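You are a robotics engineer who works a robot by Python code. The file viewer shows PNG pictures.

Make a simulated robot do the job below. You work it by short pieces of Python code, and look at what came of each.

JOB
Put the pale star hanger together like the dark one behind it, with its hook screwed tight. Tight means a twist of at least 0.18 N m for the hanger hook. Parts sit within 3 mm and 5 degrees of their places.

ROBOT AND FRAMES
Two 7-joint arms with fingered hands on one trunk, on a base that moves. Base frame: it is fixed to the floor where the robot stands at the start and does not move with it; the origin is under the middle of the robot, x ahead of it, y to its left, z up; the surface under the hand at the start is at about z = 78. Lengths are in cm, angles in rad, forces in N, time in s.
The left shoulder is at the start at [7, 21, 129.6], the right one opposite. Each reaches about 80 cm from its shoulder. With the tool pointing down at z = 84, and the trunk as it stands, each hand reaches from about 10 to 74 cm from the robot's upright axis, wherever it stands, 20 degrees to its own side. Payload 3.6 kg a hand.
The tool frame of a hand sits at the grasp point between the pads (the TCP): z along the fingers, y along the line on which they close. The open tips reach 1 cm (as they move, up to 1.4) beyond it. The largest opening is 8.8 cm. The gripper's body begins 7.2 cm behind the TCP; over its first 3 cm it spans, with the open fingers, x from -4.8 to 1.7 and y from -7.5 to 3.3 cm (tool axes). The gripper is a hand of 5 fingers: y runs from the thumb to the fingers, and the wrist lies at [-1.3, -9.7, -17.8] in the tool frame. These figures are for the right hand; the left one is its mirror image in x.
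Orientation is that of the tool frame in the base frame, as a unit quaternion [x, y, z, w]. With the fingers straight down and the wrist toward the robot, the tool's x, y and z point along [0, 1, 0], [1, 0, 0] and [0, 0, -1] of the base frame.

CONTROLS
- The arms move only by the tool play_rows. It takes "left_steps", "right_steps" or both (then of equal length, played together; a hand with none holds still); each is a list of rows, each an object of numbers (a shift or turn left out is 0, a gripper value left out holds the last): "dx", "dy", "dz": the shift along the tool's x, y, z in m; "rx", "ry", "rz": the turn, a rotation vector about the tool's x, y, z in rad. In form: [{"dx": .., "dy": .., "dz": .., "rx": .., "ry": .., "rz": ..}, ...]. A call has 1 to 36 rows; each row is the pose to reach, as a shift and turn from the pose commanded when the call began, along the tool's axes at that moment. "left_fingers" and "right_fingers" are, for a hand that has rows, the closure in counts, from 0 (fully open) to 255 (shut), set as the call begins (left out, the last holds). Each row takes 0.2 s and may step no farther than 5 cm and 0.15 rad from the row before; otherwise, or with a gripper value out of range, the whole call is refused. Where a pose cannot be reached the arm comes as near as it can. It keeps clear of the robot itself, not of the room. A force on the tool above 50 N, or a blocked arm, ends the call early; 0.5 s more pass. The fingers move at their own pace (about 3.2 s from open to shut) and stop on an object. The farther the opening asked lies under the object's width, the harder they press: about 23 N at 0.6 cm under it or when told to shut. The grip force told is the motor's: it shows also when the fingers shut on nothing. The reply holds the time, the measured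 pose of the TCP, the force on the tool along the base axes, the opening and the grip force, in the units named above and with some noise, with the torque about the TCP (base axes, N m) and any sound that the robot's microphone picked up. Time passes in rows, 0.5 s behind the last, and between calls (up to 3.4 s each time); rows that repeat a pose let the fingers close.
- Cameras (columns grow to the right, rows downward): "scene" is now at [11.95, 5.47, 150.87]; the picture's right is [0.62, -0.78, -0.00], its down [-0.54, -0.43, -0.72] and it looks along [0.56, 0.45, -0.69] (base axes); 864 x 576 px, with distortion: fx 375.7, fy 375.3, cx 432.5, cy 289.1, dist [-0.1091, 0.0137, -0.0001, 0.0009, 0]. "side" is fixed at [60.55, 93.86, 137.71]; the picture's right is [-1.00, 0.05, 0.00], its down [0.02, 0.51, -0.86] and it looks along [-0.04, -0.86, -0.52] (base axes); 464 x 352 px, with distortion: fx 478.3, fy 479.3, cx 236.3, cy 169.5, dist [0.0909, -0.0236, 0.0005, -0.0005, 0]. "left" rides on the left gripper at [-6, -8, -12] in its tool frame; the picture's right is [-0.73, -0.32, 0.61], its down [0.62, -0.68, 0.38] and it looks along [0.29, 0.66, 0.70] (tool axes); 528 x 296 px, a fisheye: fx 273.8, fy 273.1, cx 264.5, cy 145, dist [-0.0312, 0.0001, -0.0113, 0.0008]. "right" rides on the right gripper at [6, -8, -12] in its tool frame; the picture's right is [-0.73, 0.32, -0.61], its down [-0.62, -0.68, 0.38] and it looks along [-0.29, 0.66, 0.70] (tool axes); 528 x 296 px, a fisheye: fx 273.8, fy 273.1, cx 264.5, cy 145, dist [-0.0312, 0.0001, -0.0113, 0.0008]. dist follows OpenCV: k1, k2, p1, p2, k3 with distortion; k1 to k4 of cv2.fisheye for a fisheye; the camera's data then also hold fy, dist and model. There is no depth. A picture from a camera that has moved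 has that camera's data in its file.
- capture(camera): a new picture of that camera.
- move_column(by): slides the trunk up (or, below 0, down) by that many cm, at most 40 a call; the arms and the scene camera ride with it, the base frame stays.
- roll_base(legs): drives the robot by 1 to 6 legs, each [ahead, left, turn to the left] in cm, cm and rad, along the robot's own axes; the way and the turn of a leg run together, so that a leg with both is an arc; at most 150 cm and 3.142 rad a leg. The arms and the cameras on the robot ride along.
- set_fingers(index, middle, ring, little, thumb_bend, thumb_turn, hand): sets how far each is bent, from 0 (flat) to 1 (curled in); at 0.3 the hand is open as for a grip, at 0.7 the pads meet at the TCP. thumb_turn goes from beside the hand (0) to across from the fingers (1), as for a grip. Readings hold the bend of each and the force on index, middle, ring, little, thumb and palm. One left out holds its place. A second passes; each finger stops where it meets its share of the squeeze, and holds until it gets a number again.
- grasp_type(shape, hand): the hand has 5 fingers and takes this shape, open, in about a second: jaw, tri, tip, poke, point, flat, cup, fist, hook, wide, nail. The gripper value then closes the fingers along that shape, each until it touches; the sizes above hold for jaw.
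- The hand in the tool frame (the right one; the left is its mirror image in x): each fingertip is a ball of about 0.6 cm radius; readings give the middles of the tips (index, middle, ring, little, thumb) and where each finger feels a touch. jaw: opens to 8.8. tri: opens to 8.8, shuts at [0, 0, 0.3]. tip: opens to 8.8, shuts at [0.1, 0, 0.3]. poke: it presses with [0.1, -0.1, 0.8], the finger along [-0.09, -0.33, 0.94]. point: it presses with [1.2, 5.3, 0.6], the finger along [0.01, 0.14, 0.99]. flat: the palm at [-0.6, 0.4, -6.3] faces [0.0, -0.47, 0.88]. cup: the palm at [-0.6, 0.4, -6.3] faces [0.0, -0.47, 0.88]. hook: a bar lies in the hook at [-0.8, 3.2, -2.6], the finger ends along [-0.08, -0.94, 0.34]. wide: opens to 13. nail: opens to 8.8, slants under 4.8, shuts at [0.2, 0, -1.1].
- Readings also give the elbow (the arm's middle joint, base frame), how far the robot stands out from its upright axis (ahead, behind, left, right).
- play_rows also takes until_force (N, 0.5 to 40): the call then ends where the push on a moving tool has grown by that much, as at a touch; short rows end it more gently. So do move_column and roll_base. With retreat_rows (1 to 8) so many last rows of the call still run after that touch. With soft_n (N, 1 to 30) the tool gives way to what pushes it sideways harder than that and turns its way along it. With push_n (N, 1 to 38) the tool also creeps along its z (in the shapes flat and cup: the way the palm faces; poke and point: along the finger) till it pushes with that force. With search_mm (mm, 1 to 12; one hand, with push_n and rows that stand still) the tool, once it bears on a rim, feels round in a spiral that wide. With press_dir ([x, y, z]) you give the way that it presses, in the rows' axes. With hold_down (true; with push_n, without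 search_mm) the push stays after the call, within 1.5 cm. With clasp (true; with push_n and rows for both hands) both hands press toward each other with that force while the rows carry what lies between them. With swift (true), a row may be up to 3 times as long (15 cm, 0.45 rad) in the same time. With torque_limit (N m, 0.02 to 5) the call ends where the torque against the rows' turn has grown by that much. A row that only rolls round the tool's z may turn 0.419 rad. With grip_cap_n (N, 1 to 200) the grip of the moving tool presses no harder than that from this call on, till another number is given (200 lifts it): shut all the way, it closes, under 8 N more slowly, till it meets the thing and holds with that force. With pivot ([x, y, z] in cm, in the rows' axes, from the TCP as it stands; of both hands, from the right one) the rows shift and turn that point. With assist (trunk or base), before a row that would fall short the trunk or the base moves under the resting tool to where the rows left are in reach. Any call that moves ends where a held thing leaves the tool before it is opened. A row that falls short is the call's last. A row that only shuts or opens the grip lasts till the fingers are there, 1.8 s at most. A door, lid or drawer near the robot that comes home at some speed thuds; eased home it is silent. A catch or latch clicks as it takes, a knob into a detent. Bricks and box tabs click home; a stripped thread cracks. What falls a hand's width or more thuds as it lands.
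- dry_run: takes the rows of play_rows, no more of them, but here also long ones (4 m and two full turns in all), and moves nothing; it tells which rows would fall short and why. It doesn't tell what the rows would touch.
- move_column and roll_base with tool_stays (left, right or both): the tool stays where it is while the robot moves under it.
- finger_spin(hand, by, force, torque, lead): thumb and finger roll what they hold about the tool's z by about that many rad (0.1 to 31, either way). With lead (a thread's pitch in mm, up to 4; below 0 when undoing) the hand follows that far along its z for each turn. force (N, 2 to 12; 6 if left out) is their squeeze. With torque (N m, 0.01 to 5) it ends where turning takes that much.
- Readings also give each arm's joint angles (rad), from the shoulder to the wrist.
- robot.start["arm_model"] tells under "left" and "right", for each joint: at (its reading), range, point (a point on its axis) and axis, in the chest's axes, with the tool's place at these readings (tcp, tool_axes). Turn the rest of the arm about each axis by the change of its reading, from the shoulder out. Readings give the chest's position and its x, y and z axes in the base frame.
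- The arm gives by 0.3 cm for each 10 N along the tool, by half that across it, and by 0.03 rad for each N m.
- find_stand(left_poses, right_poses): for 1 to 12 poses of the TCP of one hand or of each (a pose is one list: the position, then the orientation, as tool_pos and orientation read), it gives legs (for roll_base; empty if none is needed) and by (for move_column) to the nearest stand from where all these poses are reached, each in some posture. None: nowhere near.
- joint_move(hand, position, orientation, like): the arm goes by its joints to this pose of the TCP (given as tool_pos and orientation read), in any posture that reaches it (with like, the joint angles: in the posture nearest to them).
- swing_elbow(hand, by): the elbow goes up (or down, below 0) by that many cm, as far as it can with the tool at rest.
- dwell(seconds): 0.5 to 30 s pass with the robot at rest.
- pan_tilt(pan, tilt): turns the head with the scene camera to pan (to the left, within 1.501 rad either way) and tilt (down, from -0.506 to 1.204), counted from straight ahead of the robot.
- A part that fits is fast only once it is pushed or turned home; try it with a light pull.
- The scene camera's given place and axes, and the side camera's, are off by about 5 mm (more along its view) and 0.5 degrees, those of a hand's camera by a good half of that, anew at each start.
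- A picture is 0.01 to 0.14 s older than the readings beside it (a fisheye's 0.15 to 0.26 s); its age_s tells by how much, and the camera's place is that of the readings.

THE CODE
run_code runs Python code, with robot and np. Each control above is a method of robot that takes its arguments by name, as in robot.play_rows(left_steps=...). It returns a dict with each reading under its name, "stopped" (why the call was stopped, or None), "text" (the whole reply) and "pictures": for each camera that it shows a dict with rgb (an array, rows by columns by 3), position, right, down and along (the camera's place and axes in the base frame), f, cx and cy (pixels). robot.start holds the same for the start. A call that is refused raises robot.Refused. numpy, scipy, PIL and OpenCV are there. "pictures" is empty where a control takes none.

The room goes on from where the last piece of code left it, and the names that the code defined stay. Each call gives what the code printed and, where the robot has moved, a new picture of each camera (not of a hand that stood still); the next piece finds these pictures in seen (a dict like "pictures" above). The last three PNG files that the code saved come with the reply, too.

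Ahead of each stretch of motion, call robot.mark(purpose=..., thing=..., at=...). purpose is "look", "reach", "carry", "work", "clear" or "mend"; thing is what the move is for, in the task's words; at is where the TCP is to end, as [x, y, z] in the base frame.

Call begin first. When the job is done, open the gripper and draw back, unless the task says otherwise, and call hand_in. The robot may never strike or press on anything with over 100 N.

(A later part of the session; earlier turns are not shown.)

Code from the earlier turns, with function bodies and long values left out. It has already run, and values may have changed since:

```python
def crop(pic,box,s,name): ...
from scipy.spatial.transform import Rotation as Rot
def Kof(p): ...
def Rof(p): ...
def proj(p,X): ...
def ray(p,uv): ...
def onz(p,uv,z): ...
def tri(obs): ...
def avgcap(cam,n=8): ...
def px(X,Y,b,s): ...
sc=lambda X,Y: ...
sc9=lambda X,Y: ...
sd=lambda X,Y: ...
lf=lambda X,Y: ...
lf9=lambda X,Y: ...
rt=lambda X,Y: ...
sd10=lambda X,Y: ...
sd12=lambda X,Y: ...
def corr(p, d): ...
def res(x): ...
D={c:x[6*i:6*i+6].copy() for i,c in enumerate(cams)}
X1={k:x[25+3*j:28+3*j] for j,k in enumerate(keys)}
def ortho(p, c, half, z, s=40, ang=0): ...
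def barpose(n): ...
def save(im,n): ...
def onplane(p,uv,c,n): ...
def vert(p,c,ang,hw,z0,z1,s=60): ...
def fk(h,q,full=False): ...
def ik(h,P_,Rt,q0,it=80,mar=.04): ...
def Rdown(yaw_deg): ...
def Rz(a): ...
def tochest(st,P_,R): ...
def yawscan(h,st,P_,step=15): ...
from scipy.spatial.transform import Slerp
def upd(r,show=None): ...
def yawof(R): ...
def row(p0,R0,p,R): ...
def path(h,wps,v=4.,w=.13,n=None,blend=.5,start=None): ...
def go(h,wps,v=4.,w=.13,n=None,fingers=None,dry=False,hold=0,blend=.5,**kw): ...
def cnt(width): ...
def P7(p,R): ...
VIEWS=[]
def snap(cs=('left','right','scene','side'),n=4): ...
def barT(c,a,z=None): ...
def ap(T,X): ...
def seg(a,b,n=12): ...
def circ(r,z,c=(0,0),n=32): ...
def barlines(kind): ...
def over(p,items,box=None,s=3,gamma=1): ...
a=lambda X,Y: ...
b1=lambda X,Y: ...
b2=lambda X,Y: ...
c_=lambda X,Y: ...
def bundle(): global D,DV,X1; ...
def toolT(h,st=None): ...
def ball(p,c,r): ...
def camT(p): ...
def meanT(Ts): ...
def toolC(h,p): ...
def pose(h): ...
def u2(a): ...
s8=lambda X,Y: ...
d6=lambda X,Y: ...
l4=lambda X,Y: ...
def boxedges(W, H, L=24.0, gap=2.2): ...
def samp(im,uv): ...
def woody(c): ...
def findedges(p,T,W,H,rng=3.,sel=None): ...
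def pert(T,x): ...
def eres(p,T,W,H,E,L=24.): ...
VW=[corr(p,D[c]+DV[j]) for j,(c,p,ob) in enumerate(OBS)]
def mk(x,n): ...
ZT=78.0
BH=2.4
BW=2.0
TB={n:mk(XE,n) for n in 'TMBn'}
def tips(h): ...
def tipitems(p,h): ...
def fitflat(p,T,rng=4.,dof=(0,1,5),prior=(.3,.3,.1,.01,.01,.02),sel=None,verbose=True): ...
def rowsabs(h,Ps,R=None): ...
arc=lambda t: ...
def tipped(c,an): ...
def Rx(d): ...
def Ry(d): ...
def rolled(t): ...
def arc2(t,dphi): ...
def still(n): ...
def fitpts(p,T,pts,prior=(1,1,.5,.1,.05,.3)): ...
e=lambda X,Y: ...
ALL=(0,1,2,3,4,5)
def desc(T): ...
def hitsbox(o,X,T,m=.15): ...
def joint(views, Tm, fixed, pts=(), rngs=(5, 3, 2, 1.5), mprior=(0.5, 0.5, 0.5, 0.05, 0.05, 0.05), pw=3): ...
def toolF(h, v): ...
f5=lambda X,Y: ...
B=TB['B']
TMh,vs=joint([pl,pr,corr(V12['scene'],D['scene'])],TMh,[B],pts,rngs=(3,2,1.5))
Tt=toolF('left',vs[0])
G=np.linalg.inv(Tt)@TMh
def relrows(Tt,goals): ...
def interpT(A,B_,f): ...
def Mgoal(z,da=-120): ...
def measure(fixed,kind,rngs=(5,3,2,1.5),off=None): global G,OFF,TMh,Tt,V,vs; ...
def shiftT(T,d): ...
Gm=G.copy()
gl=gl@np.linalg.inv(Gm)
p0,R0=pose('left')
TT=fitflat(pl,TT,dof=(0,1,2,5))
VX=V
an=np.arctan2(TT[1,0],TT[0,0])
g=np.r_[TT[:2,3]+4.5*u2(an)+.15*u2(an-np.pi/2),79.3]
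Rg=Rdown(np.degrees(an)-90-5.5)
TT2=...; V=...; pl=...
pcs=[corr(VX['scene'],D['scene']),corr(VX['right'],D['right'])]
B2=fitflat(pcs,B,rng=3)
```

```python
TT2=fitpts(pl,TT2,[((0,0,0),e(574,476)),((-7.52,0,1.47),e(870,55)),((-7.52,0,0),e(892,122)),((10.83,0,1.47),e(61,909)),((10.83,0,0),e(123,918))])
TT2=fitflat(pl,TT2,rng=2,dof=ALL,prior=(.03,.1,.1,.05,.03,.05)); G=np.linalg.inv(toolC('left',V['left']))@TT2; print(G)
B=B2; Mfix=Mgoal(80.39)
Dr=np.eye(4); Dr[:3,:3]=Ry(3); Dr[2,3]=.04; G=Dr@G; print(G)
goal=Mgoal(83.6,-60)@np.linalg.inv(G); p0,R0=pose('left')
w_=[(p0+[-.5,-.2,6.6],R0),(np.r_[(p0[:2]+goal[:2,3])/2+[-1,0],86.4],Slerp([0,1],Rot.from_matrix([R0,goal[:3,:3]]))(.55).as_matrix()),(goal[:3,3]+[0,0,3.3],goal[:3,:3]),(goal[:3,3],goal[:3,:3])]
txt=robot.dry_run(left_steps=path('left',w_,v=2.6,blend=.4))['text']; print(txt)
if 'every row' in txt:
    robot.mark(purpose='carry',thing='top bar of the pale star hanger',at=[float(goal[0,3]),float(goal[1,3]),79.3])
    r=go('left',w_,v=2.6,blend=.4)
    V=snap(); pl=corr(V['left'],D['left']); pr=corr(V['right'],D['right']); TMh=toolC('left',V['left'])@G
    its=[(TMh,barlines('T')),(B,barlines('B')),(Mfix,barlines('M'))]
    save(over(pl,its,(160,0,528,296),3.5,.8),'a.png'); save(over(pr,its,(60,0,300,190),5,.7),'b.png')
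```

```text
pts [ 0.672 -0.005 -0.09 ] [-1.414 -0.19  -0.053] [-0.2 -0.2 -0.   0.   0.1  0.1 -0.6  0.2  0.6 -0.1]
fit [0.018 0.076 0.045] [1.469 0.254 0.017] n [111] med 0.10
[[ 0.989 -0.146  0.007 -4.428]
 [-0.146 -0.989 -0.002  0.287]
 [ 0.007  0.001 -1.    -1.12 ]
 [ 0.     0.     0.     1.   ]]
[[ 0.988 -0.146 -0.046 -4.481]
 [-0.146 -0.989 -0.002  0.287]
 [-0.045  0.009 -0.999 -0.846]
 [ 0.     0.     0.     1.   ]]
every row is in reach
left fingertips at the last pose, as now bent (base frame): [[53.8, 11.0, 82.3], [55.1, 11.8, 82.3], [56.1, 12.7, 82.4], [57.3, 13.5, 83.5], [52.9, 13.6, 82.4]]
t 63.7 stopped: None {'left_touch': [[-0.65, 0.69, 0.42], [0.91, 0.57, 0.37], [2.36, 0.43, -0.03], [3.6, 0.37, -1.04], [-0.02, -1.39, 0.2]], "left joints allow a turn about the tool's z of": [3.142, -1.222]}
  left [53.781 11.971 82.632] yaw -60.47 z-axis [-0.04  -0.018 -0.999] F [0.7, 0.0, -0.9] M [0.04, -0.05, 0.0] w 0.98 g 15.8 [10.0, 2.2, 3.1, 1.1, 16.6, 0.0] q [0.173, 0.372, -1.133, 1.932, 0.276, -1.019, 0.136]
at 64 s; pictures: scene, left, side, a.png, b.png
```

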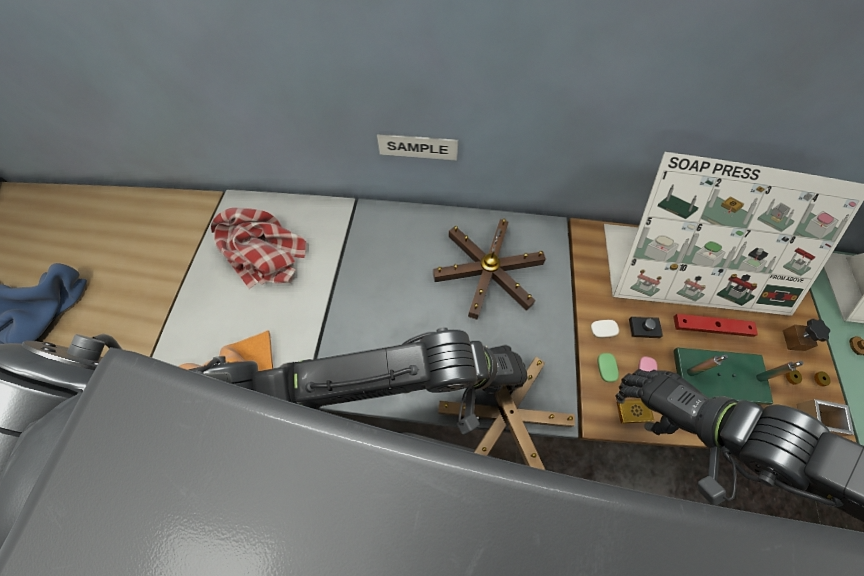

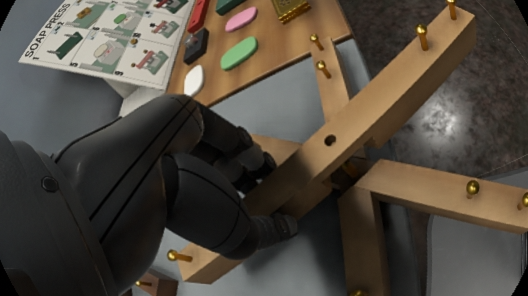

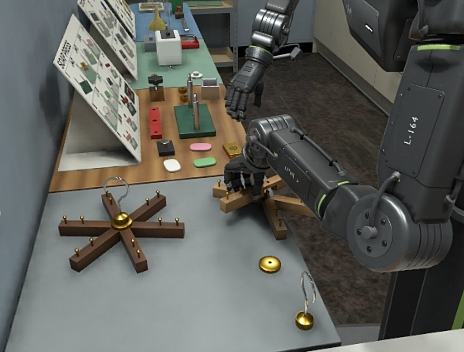

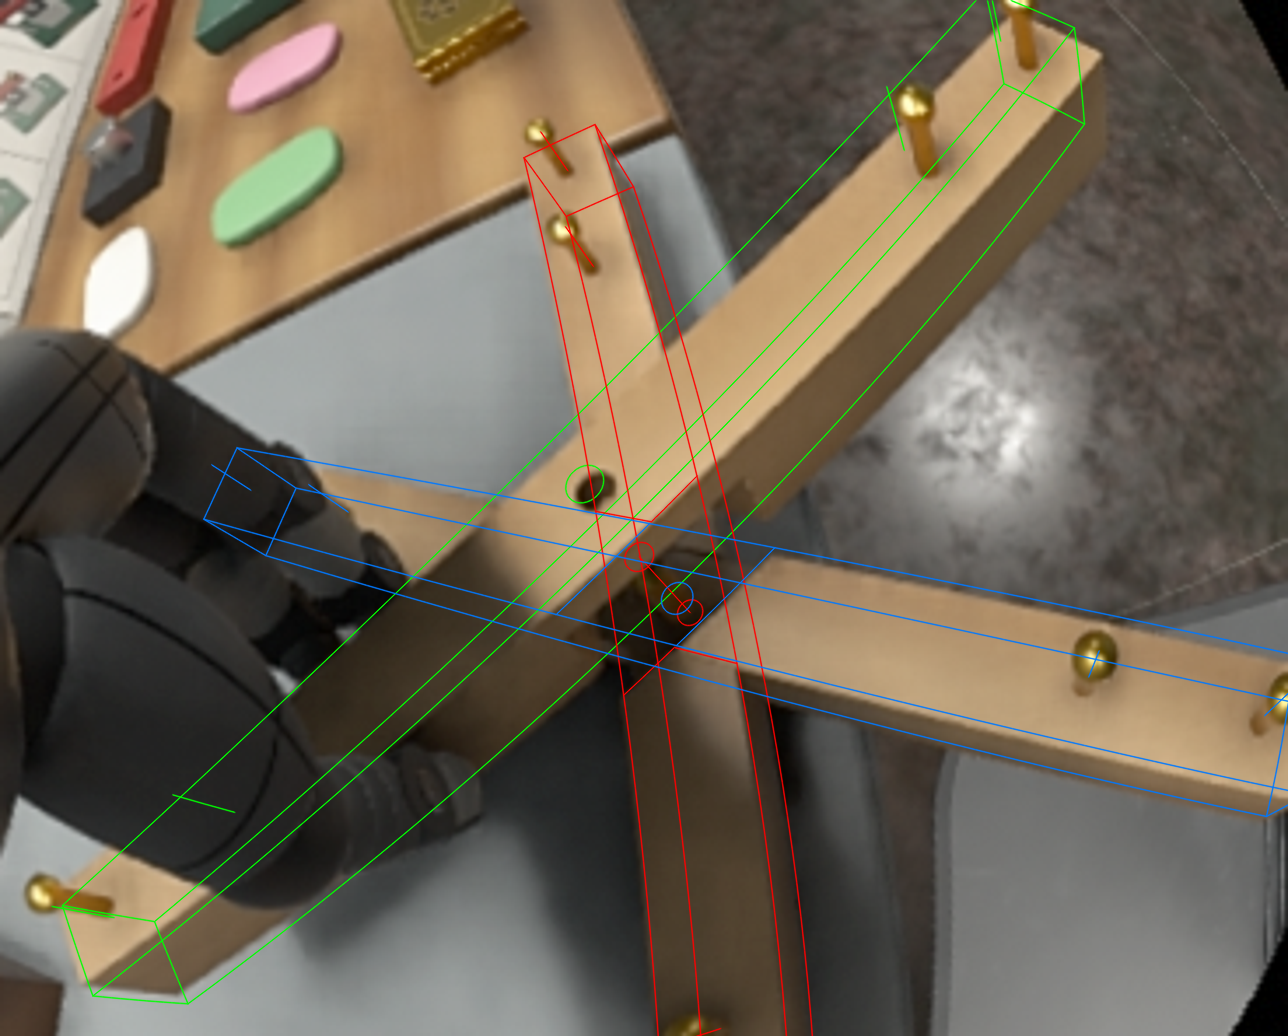

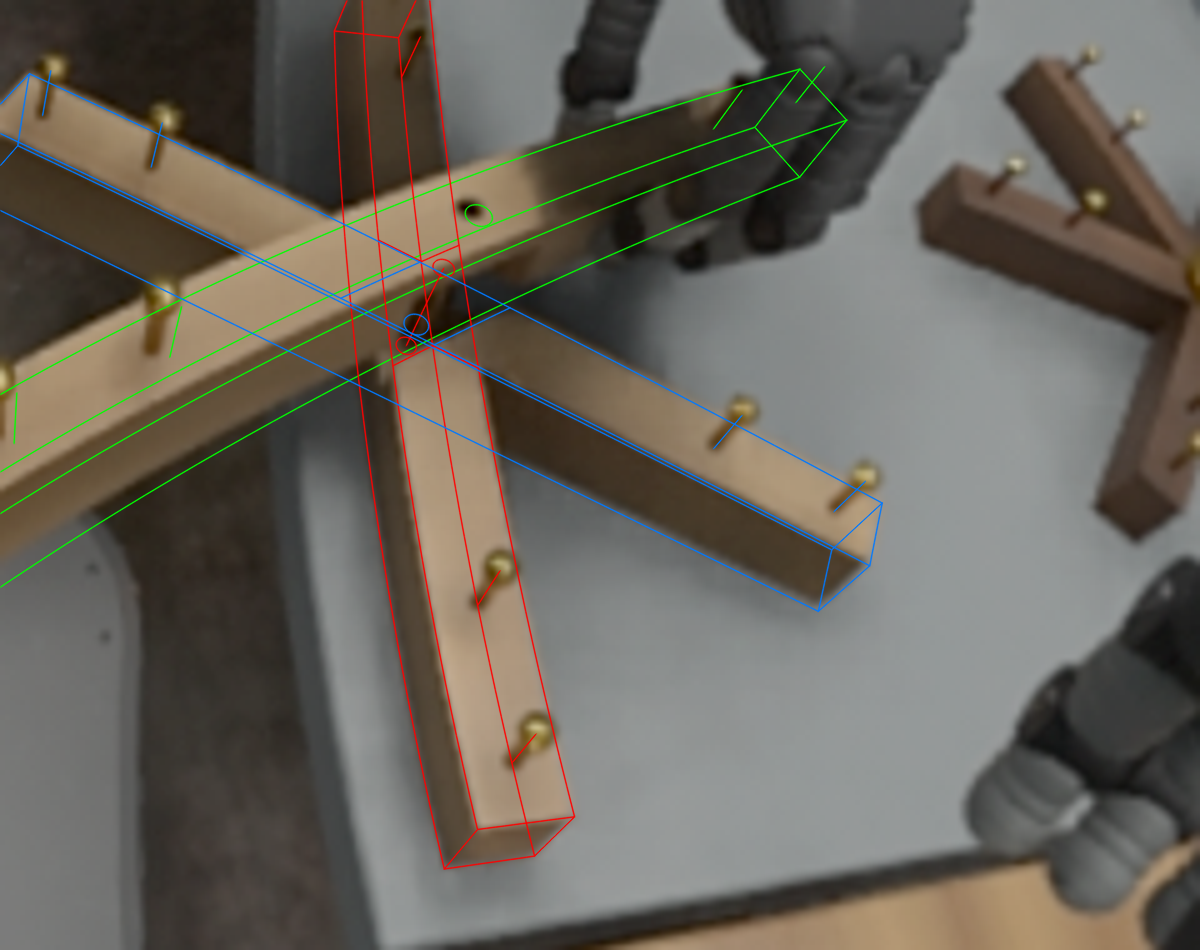

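```python
hz=1.48
pts=[(0,'m',(0,0,0),e(595,492)),(0,'m',(-7.52,0,hz),e(915,104)),(0,'m',(10.83,0,hz),e(43,893)),(0,B,(-7.52,0,hz),e(564,228)),(0,B,(-10.83,0,hz),e(540,133)),(0,Mfix,(-7.52,0,hz),e(1094,655)),
(1,'m',(0,0,0),f5(470,208)),(1,'m',(-7.52,0,hz),f5(162,298)),(1,B,(-7.52,0,hz),f5(500,567)),(1,B,(-10.83,0,hz),f5(537,731)),(1,Mfix,(7.52,0,hz),f5(743,410)),(1,Mfix,(10.83,0,hz),f5(865,476)),(1,Mfix,(-7.52,0,hz),f5(164,117)),(1,Mfix,(-10.83,0,hz),f5(53,68))]
TMh,vs=joint([pl,pr,corr(V['scene'],D['scene'])],TMh,[B,Mfix],pts,rngs=(3,2,1.5))
print(desc(TMh),'|',desc(B)); Tt=toolF('left',vs[0]); G=np.linalg.inv(Tt)@TMh; print(G); OFF=Tt[:3,3]-pose('left')[0]; print(OFF)
its=[(TMh,barlines('T')),(B,barlines('B')),(Mfix,barlines('M'))]
save(np.hstack([over(vs[0],its,(290,110,390,210),7,.6),over(vs[1],its,(100,0,200,100),7,.6)]),'b.png')
```

```text
edges [(0, 0, 105), (0, 1, 26), (0, 2, 80), (1, 0, 84), (1, 1, 56), (1, 2, 50), (2, 0, 52), (2, 1, 40), (2, 2, 44)] med 0.17 pts [[0.4, 0.1], [-0.4, -0.3], [-0.3, 0.2], [-0.2, 0.2], [-0.2, 0.1], [0.2, 0.5], [-0.2, 0.4], [-0.1, -0.3], [0.2, -0.0], [-0.0, -0.1], [0.1, 0.3], [0.4, 0.3], [-0.2, 0.3], [-0.4, -0.3]]
pos [49.849  9.6   83.671] yaw 36.22 up [-0.018 -0.016  1.   ] | pos [50.001  9.848 80.39 ] yaw 97.99 up [0. 0. 1.]
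[[ 0.991 -0.113 -0.067 -4.537]
 [-0.113 -0.994 -0.     0.138]
 [-0.067  0.008 -0.998 -0.71 ]
 [ 0.     0.     0.     1.   ]]
[-0.093 -0.016  0.132]
at 64 s; pictures: b.png
```

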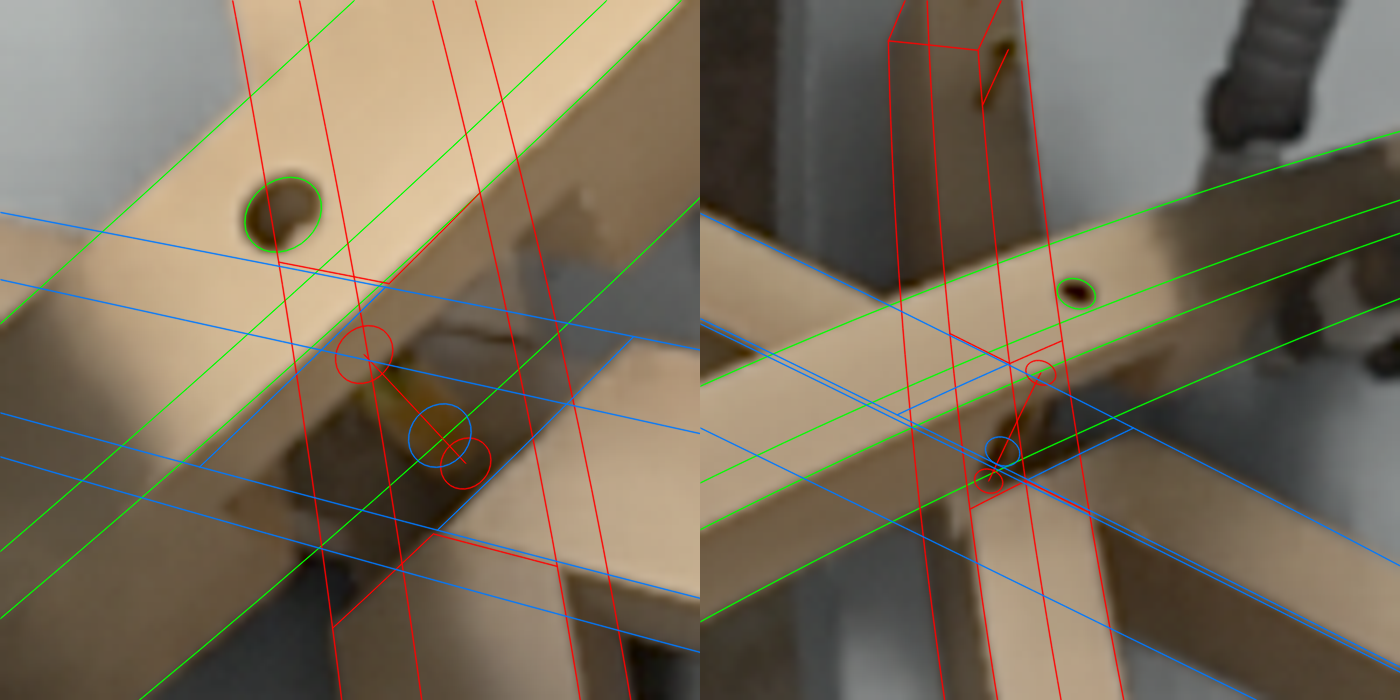

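```python
gl=Mgoal(82.98,-60.1)@np.linalg.inv(G)
r=upd(robot.play_rows(left_steps=relrows(Tt,[interpT(Tt,gl,f) for f in (.4,.8,1)])),['left'])
measure([B,Mfix],'T',rngs=(4,2.5,1.5))
```

```text
t 64.7 stopped: None {'left_touch': [[-0.6, 0.71, 0.38], [0.98, 0.58, 0.34], [2.28, 0.44, 0.04], [3.51, 0.26, -1.0], [-0.01, -1.27, 0.22]], "left joints allow a turn about the tool's z of": [3.316, -1.222]}
  left [53.879 12.505 81.864] yaw -58.55 z-axis [-0.06  -0.035 -0.998] F [0.7, -0.6, -2.1] M [0.0, 0.0, -0.01] w 0.97 g 16.3 [10.0, 2.3, 3.0, 1.0, 16.3, 0.1] q [0.155, 0.384, -1.115, 1.915, 0.284, -0.983, 0.15]
edges [(0, 0, 101), (0, 1, 23), (0, 2, 85), (1, 0, 79), (1, 1, 54), (1, 2, 52), (2, 0, 48), (2, 1, 40), (2, 2, 44)] med 0.16 pts []
pos [49.947  9.924 82.997] yaw 37.43 up [-0.009 -0.006  1.   ] | pos [50.001  9.848 80.39 ] yaw 97.99 up [0. 0. 1.]
[[ 0.991 -0.111 -0.079 -4.556]
 [-0.112 -0.994 -0.002  0.09 ]
 [-0.078  0.011 -0.997 -0.715]] [-0.127 -0.183  0.111]
at 65 s; pictures: scene, left, side, a.png, b.png
```

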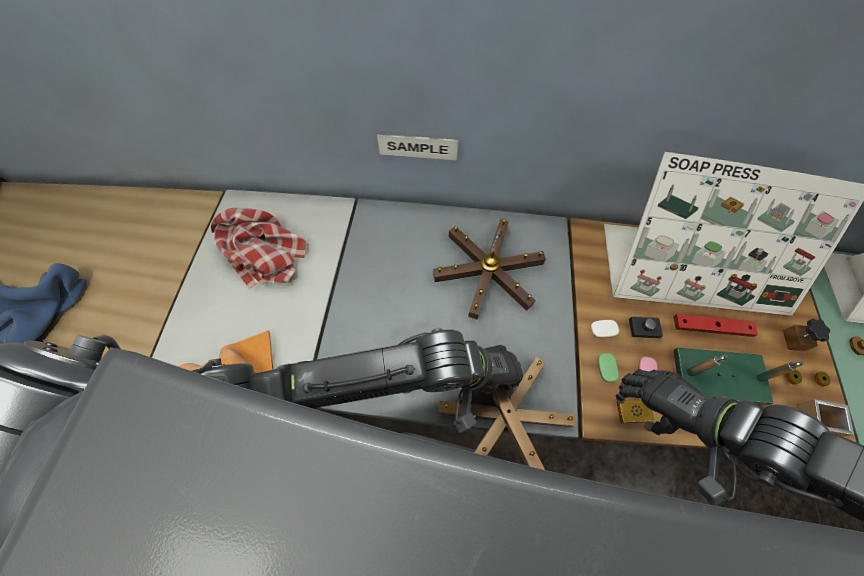

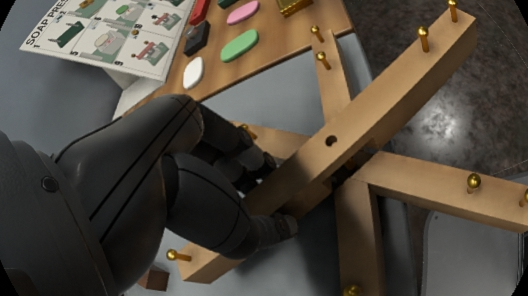

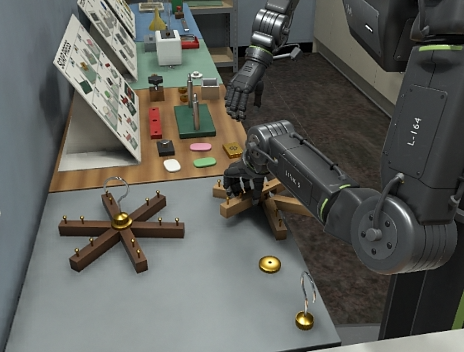

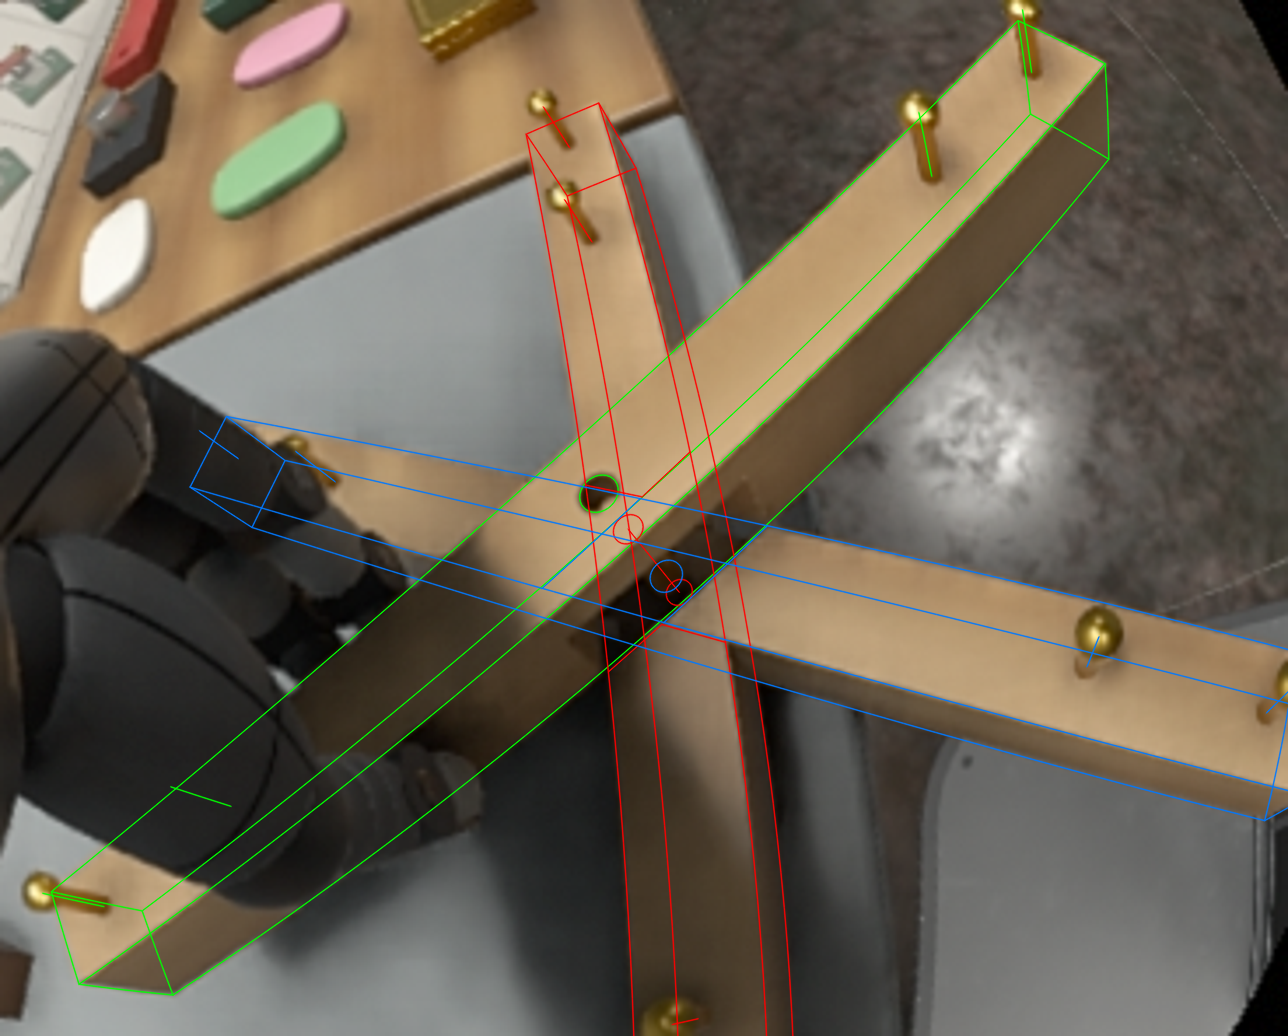

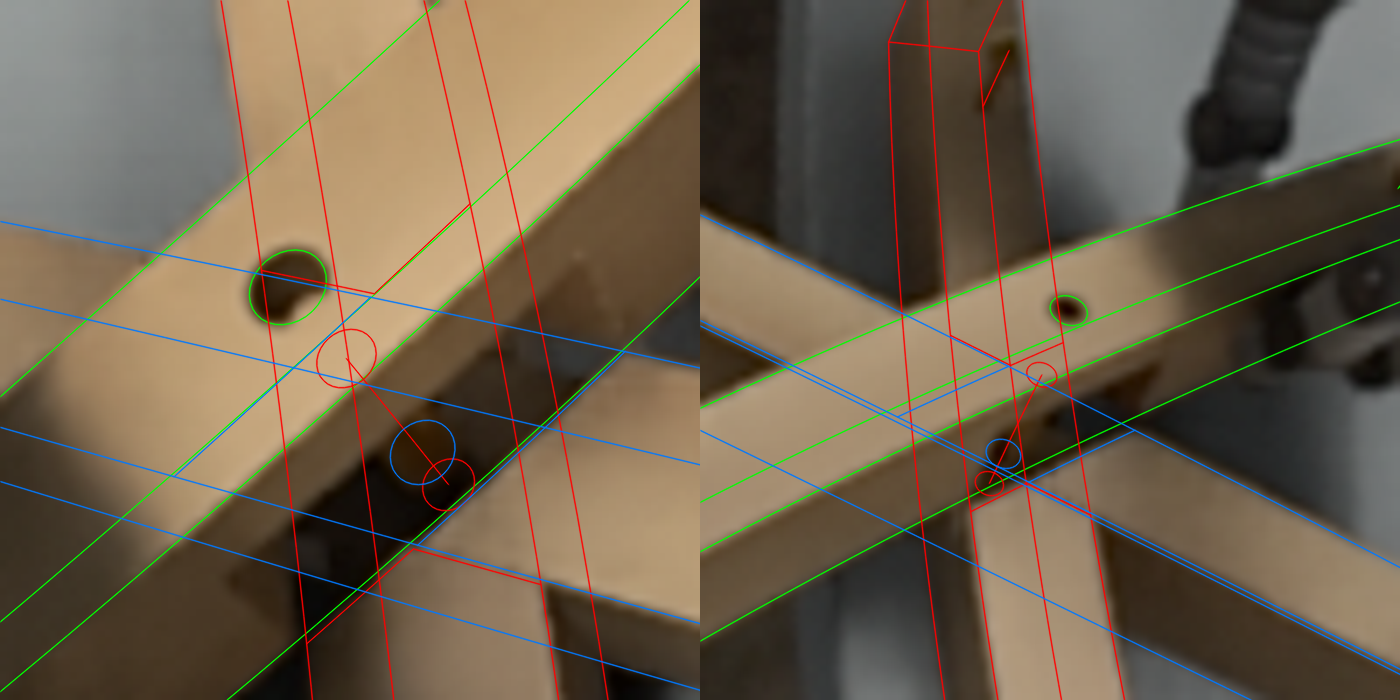

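```python
g1=pert(TMh,[.04,-.09,0,0,0,np.radians(.4)])@np.linalg.inv(G)
gs=[shiftT(g1,[0,0,-z]) for z in (.03,.15,.35,.6,.85,1.0)]
r=upd(robot.play_rows(left_steps=relrows(Tt,gs),until_force=4),['left'])
measure([B,Mfix],'T',rngs=(6,4,2.5,1.5))
```

```text
t 66.3 stopped: None {'left_touch': [[-0.54, 0.8, 0.39], [0.92, 0.57, 0.34], [2.35, 0.48, -0.1], [3.68, 0.24, -1.0], [0.03, -1.3, 0.13]], "left joints allow a turn about the tool's z of": [3.316, -1.222]}
  left [53.901 12.428 80.911] yaw -58.46 z-axis [-0.06  -0.038 -0.997] F [0.6, -0.8, -0.4] M [-0.01, -0.01, 0.0] w 0.99 g 16.6 [10.7, 2.5, 2.0, 0.5, 15.4, 0.0] q [0.148, 0.38, -1.117, 1.881, 0.281, -0.948, 0.145]
edges [(0, 0, 98), (0, 1, 28), (0, 2, 94), (1, 0, 84), (1, 1, 63), (1, 2, 56), (2, 0, 39), (2, 1, 42), (2, 2, 43)] med 0.14 pts []
pos [49.999  9.892 82.017] yaw 38.83 up [-0.018 -0.006  1.   ] | pos [50.001  9.848 80.39 ] yaw 97.99 up [0. 0. 1.]
[[ 0.988 -0.126 -0.088 -4.554]
 [-0.127 -0.992 -0.006  0.163]
 [-0.086  0.017 -0.996 -0.694]] [-0.157 -0.046  0.099]
at 66 s; pictures: scene, left, side, a.png, b.png
```

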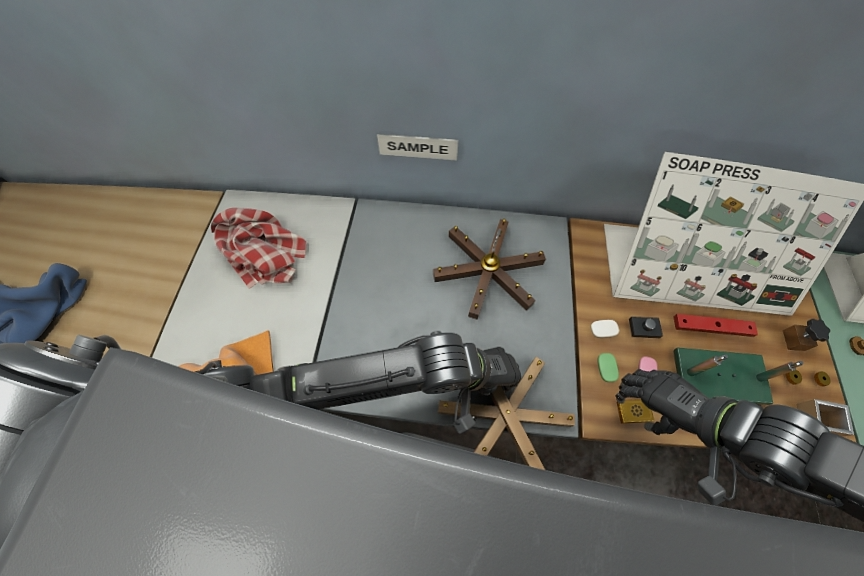

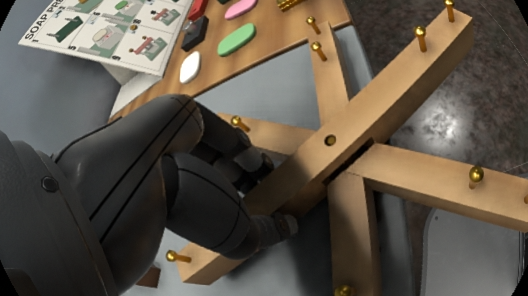

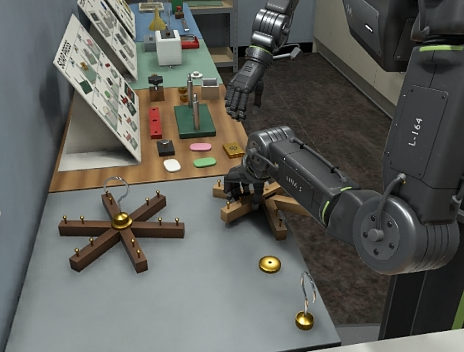

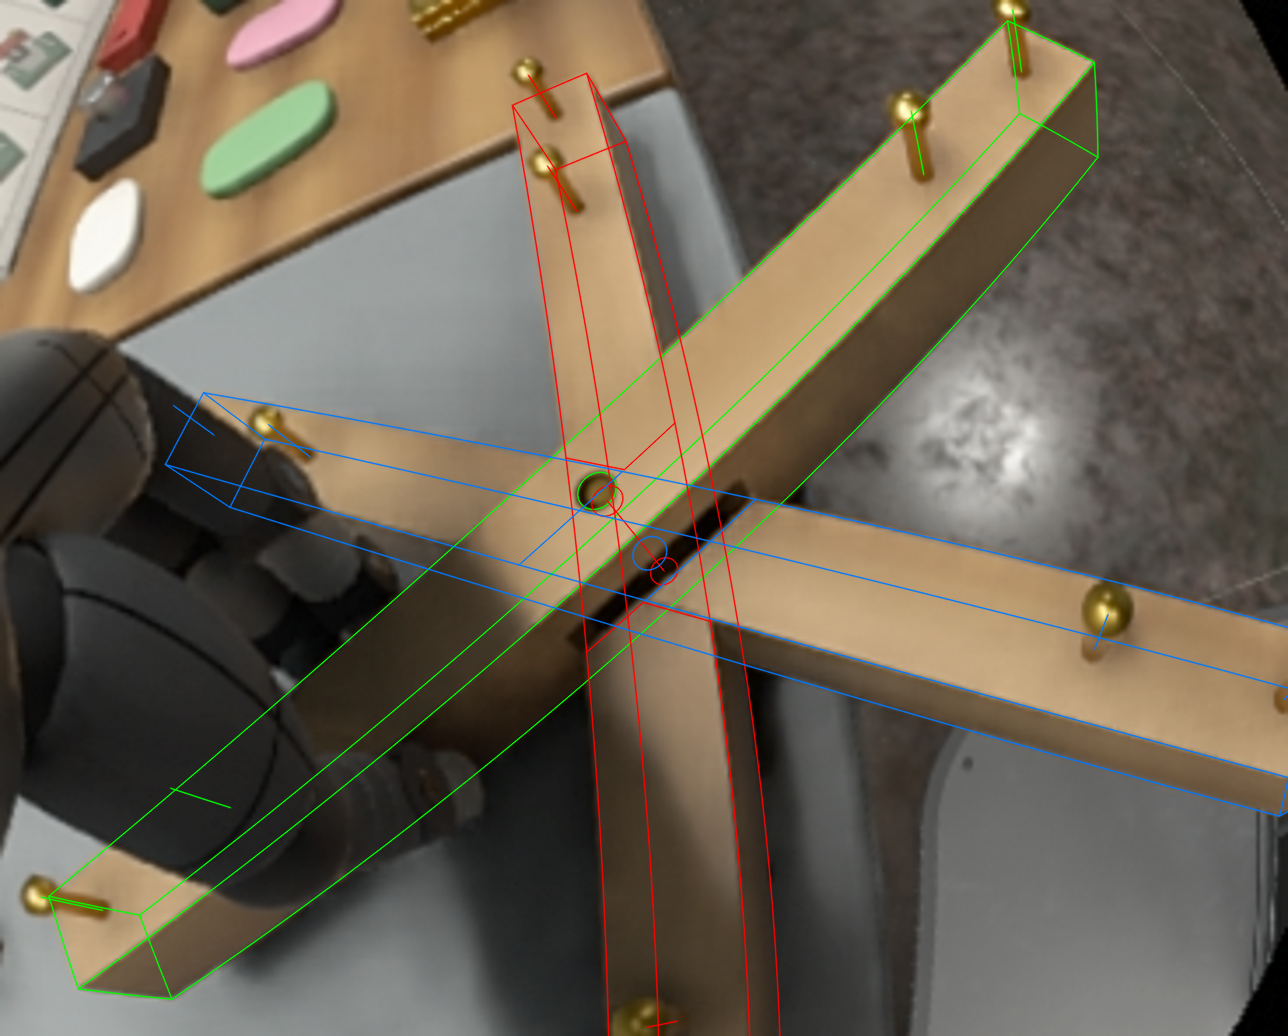

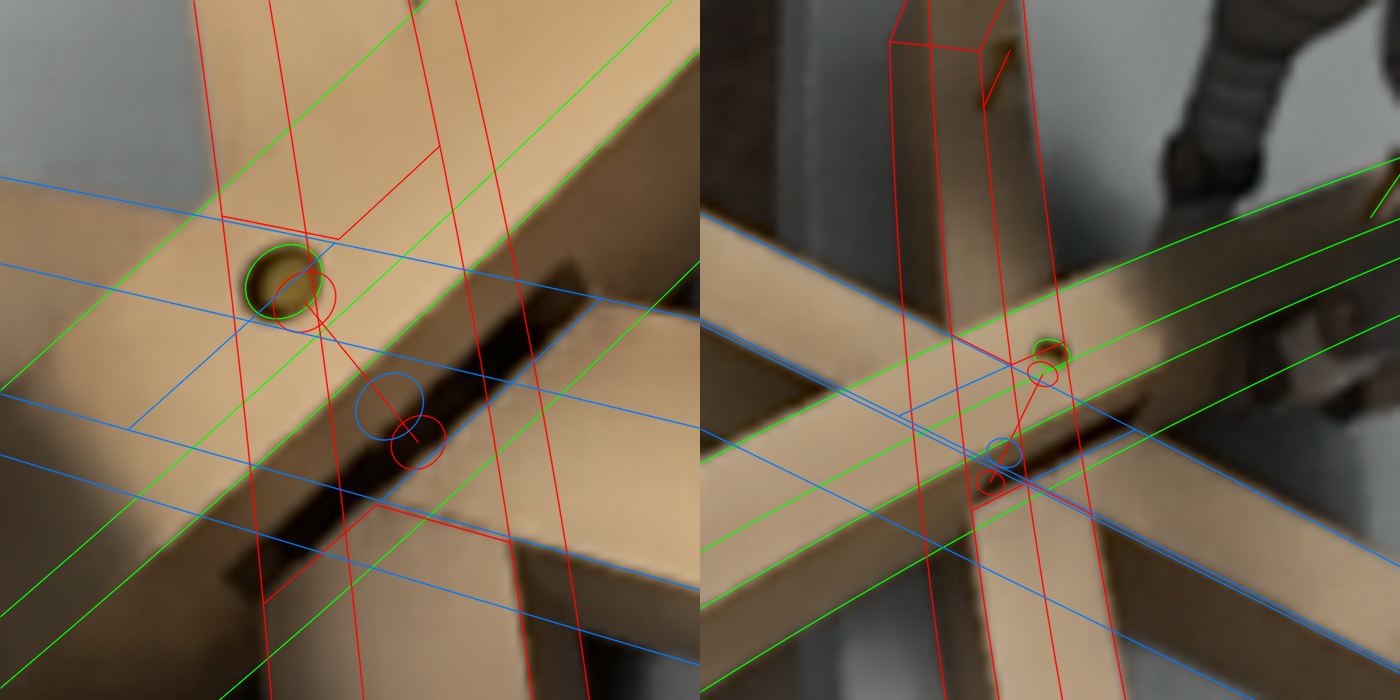

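```python
g1=pert(TMh,[0,-.02,0,0,0,np.radians(-.4)])@np.linalg.inv(G)
gs=[shiftT(g1,[0,0,-z]) for z in (.15,.45,.8,1.15,1.42,1.6,1.72)]
r=upd(robot.play_rows(left_steps=relrows(Tt,gs),until_force=5),['left'])
measure([B,Mfix],'T',rngs=(6,4,2.5,1.5))
```

```text
t 68.0 stopped: None {'left_touch': [[-0.49, 0.65, 0.49], [0.91, 0.61, 0.31], [2.18, 0.36, 0.0], [3.57, 0.21, -1.05], [-0.02, -1.24, 0.22]], "left joints allow a turn about the tool's z of": [2.967, -1.222]}
  left [53.789 12.27  79.343] yaw -58.44 z-axis [-0.06  -0.039 -0.997] F [-1.0, 0.5, 3.5] M [0.05, -0.01, 0.03] w 0.99 g 15.9 [10.4, 2.6, 1.0, 1.0, 15.9, 0.1] q [0.143, 0.365, -1.126, 1.819, 0.276, -0.897, 0.134]
edges [(0, 0, 90), (0, 1, 42), (0, 2, 83), (1, 0, 73), (1, 1, 58), (1, 2, 54), (2, 0, 32), (2, 1, 38), (2, 2, 42)] med 0.14 pts []
pos [49.92   9.779 80.445] yaw 38.27 up [-0.007  0.003  1.   ] | pos [50.001  9.848 80.39 ] yaw 97.99 up [0. 0. 1.]
[[ 0.991 -0.113 -0.074 -4.583]
 [-0.114 -0.993 -0.008  0.091]
 [-0.072  0.016 -0.997 -0.809]] [-0.077 -0.038 -0.024]
at 68 s; pictures: scene, left, side, a.png, b.png
```

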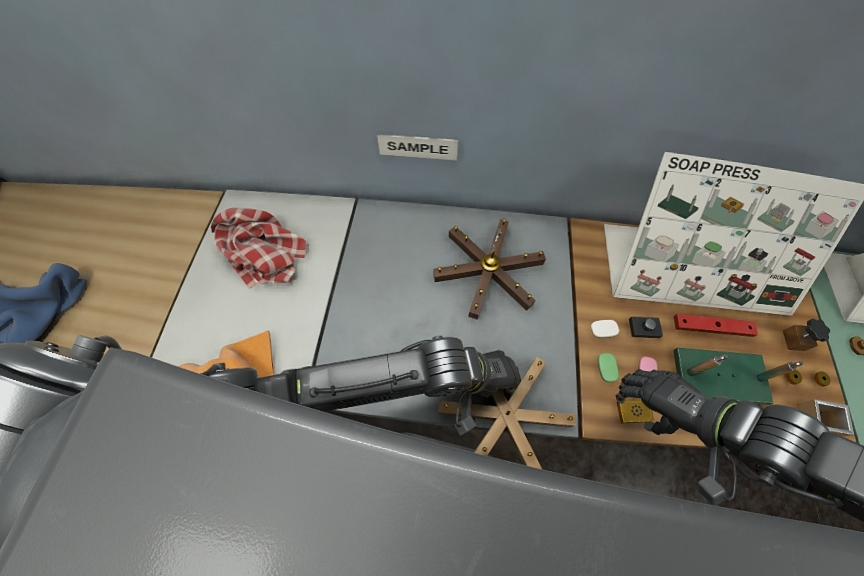

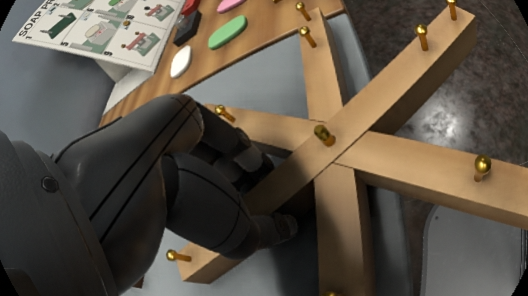

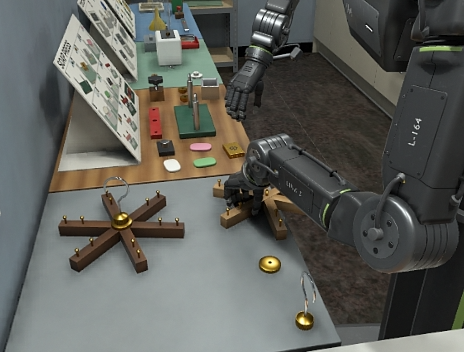

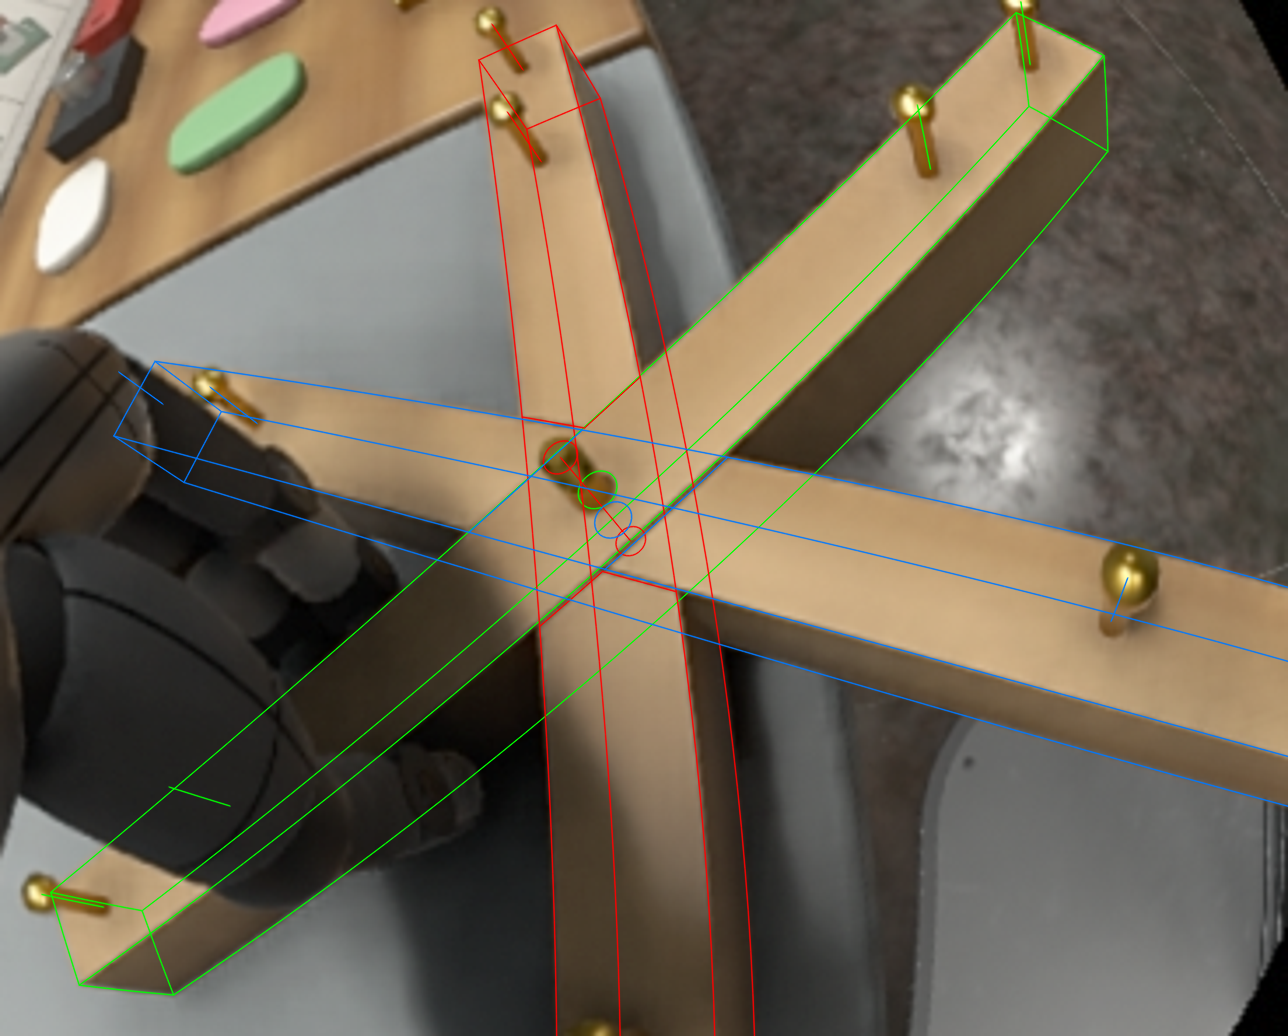

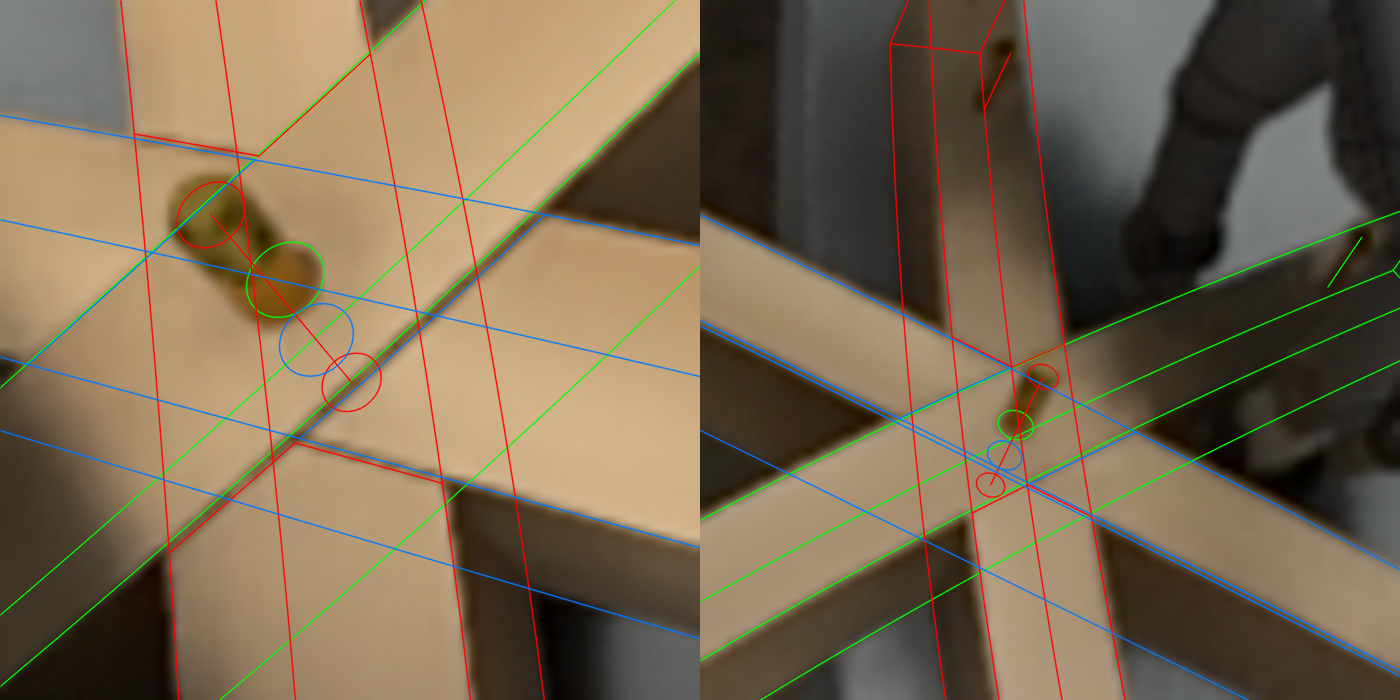

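```python
def Tat(p): T=np.eye(4); T[:3,3]=p; return T
Wc=np.r_[X1['Wh'][:2],ZT]; WL=[circ(2.0,0),circ(2.0,.5),circ(.33,.82)]
def around(p,X,hw): u,v=np.round(proj(p,X)[0]).astype(int); return (u-hw,v-hw,u+hw,v+hw)
ims=[]
for p in (VW[4],VW[6],VW[1]):
    b=around(p,Wc+[0,0,.4],24); ims.append(np.vstack([over(p,[],b,9),over(p,[(Tat(Wc),WL)],b,9)]))
save(np.hstack(ims),'a.png')
Sc=np.mean([X1['S%d'%i] for i in range(12)],0)
p=corr(VIEWS[-5]['left'],D['left']); save(over(p,[],(90,0,220,110),9,.7),'b.png')
```

```text
at 68 s; pictures: a.png, b.png
```

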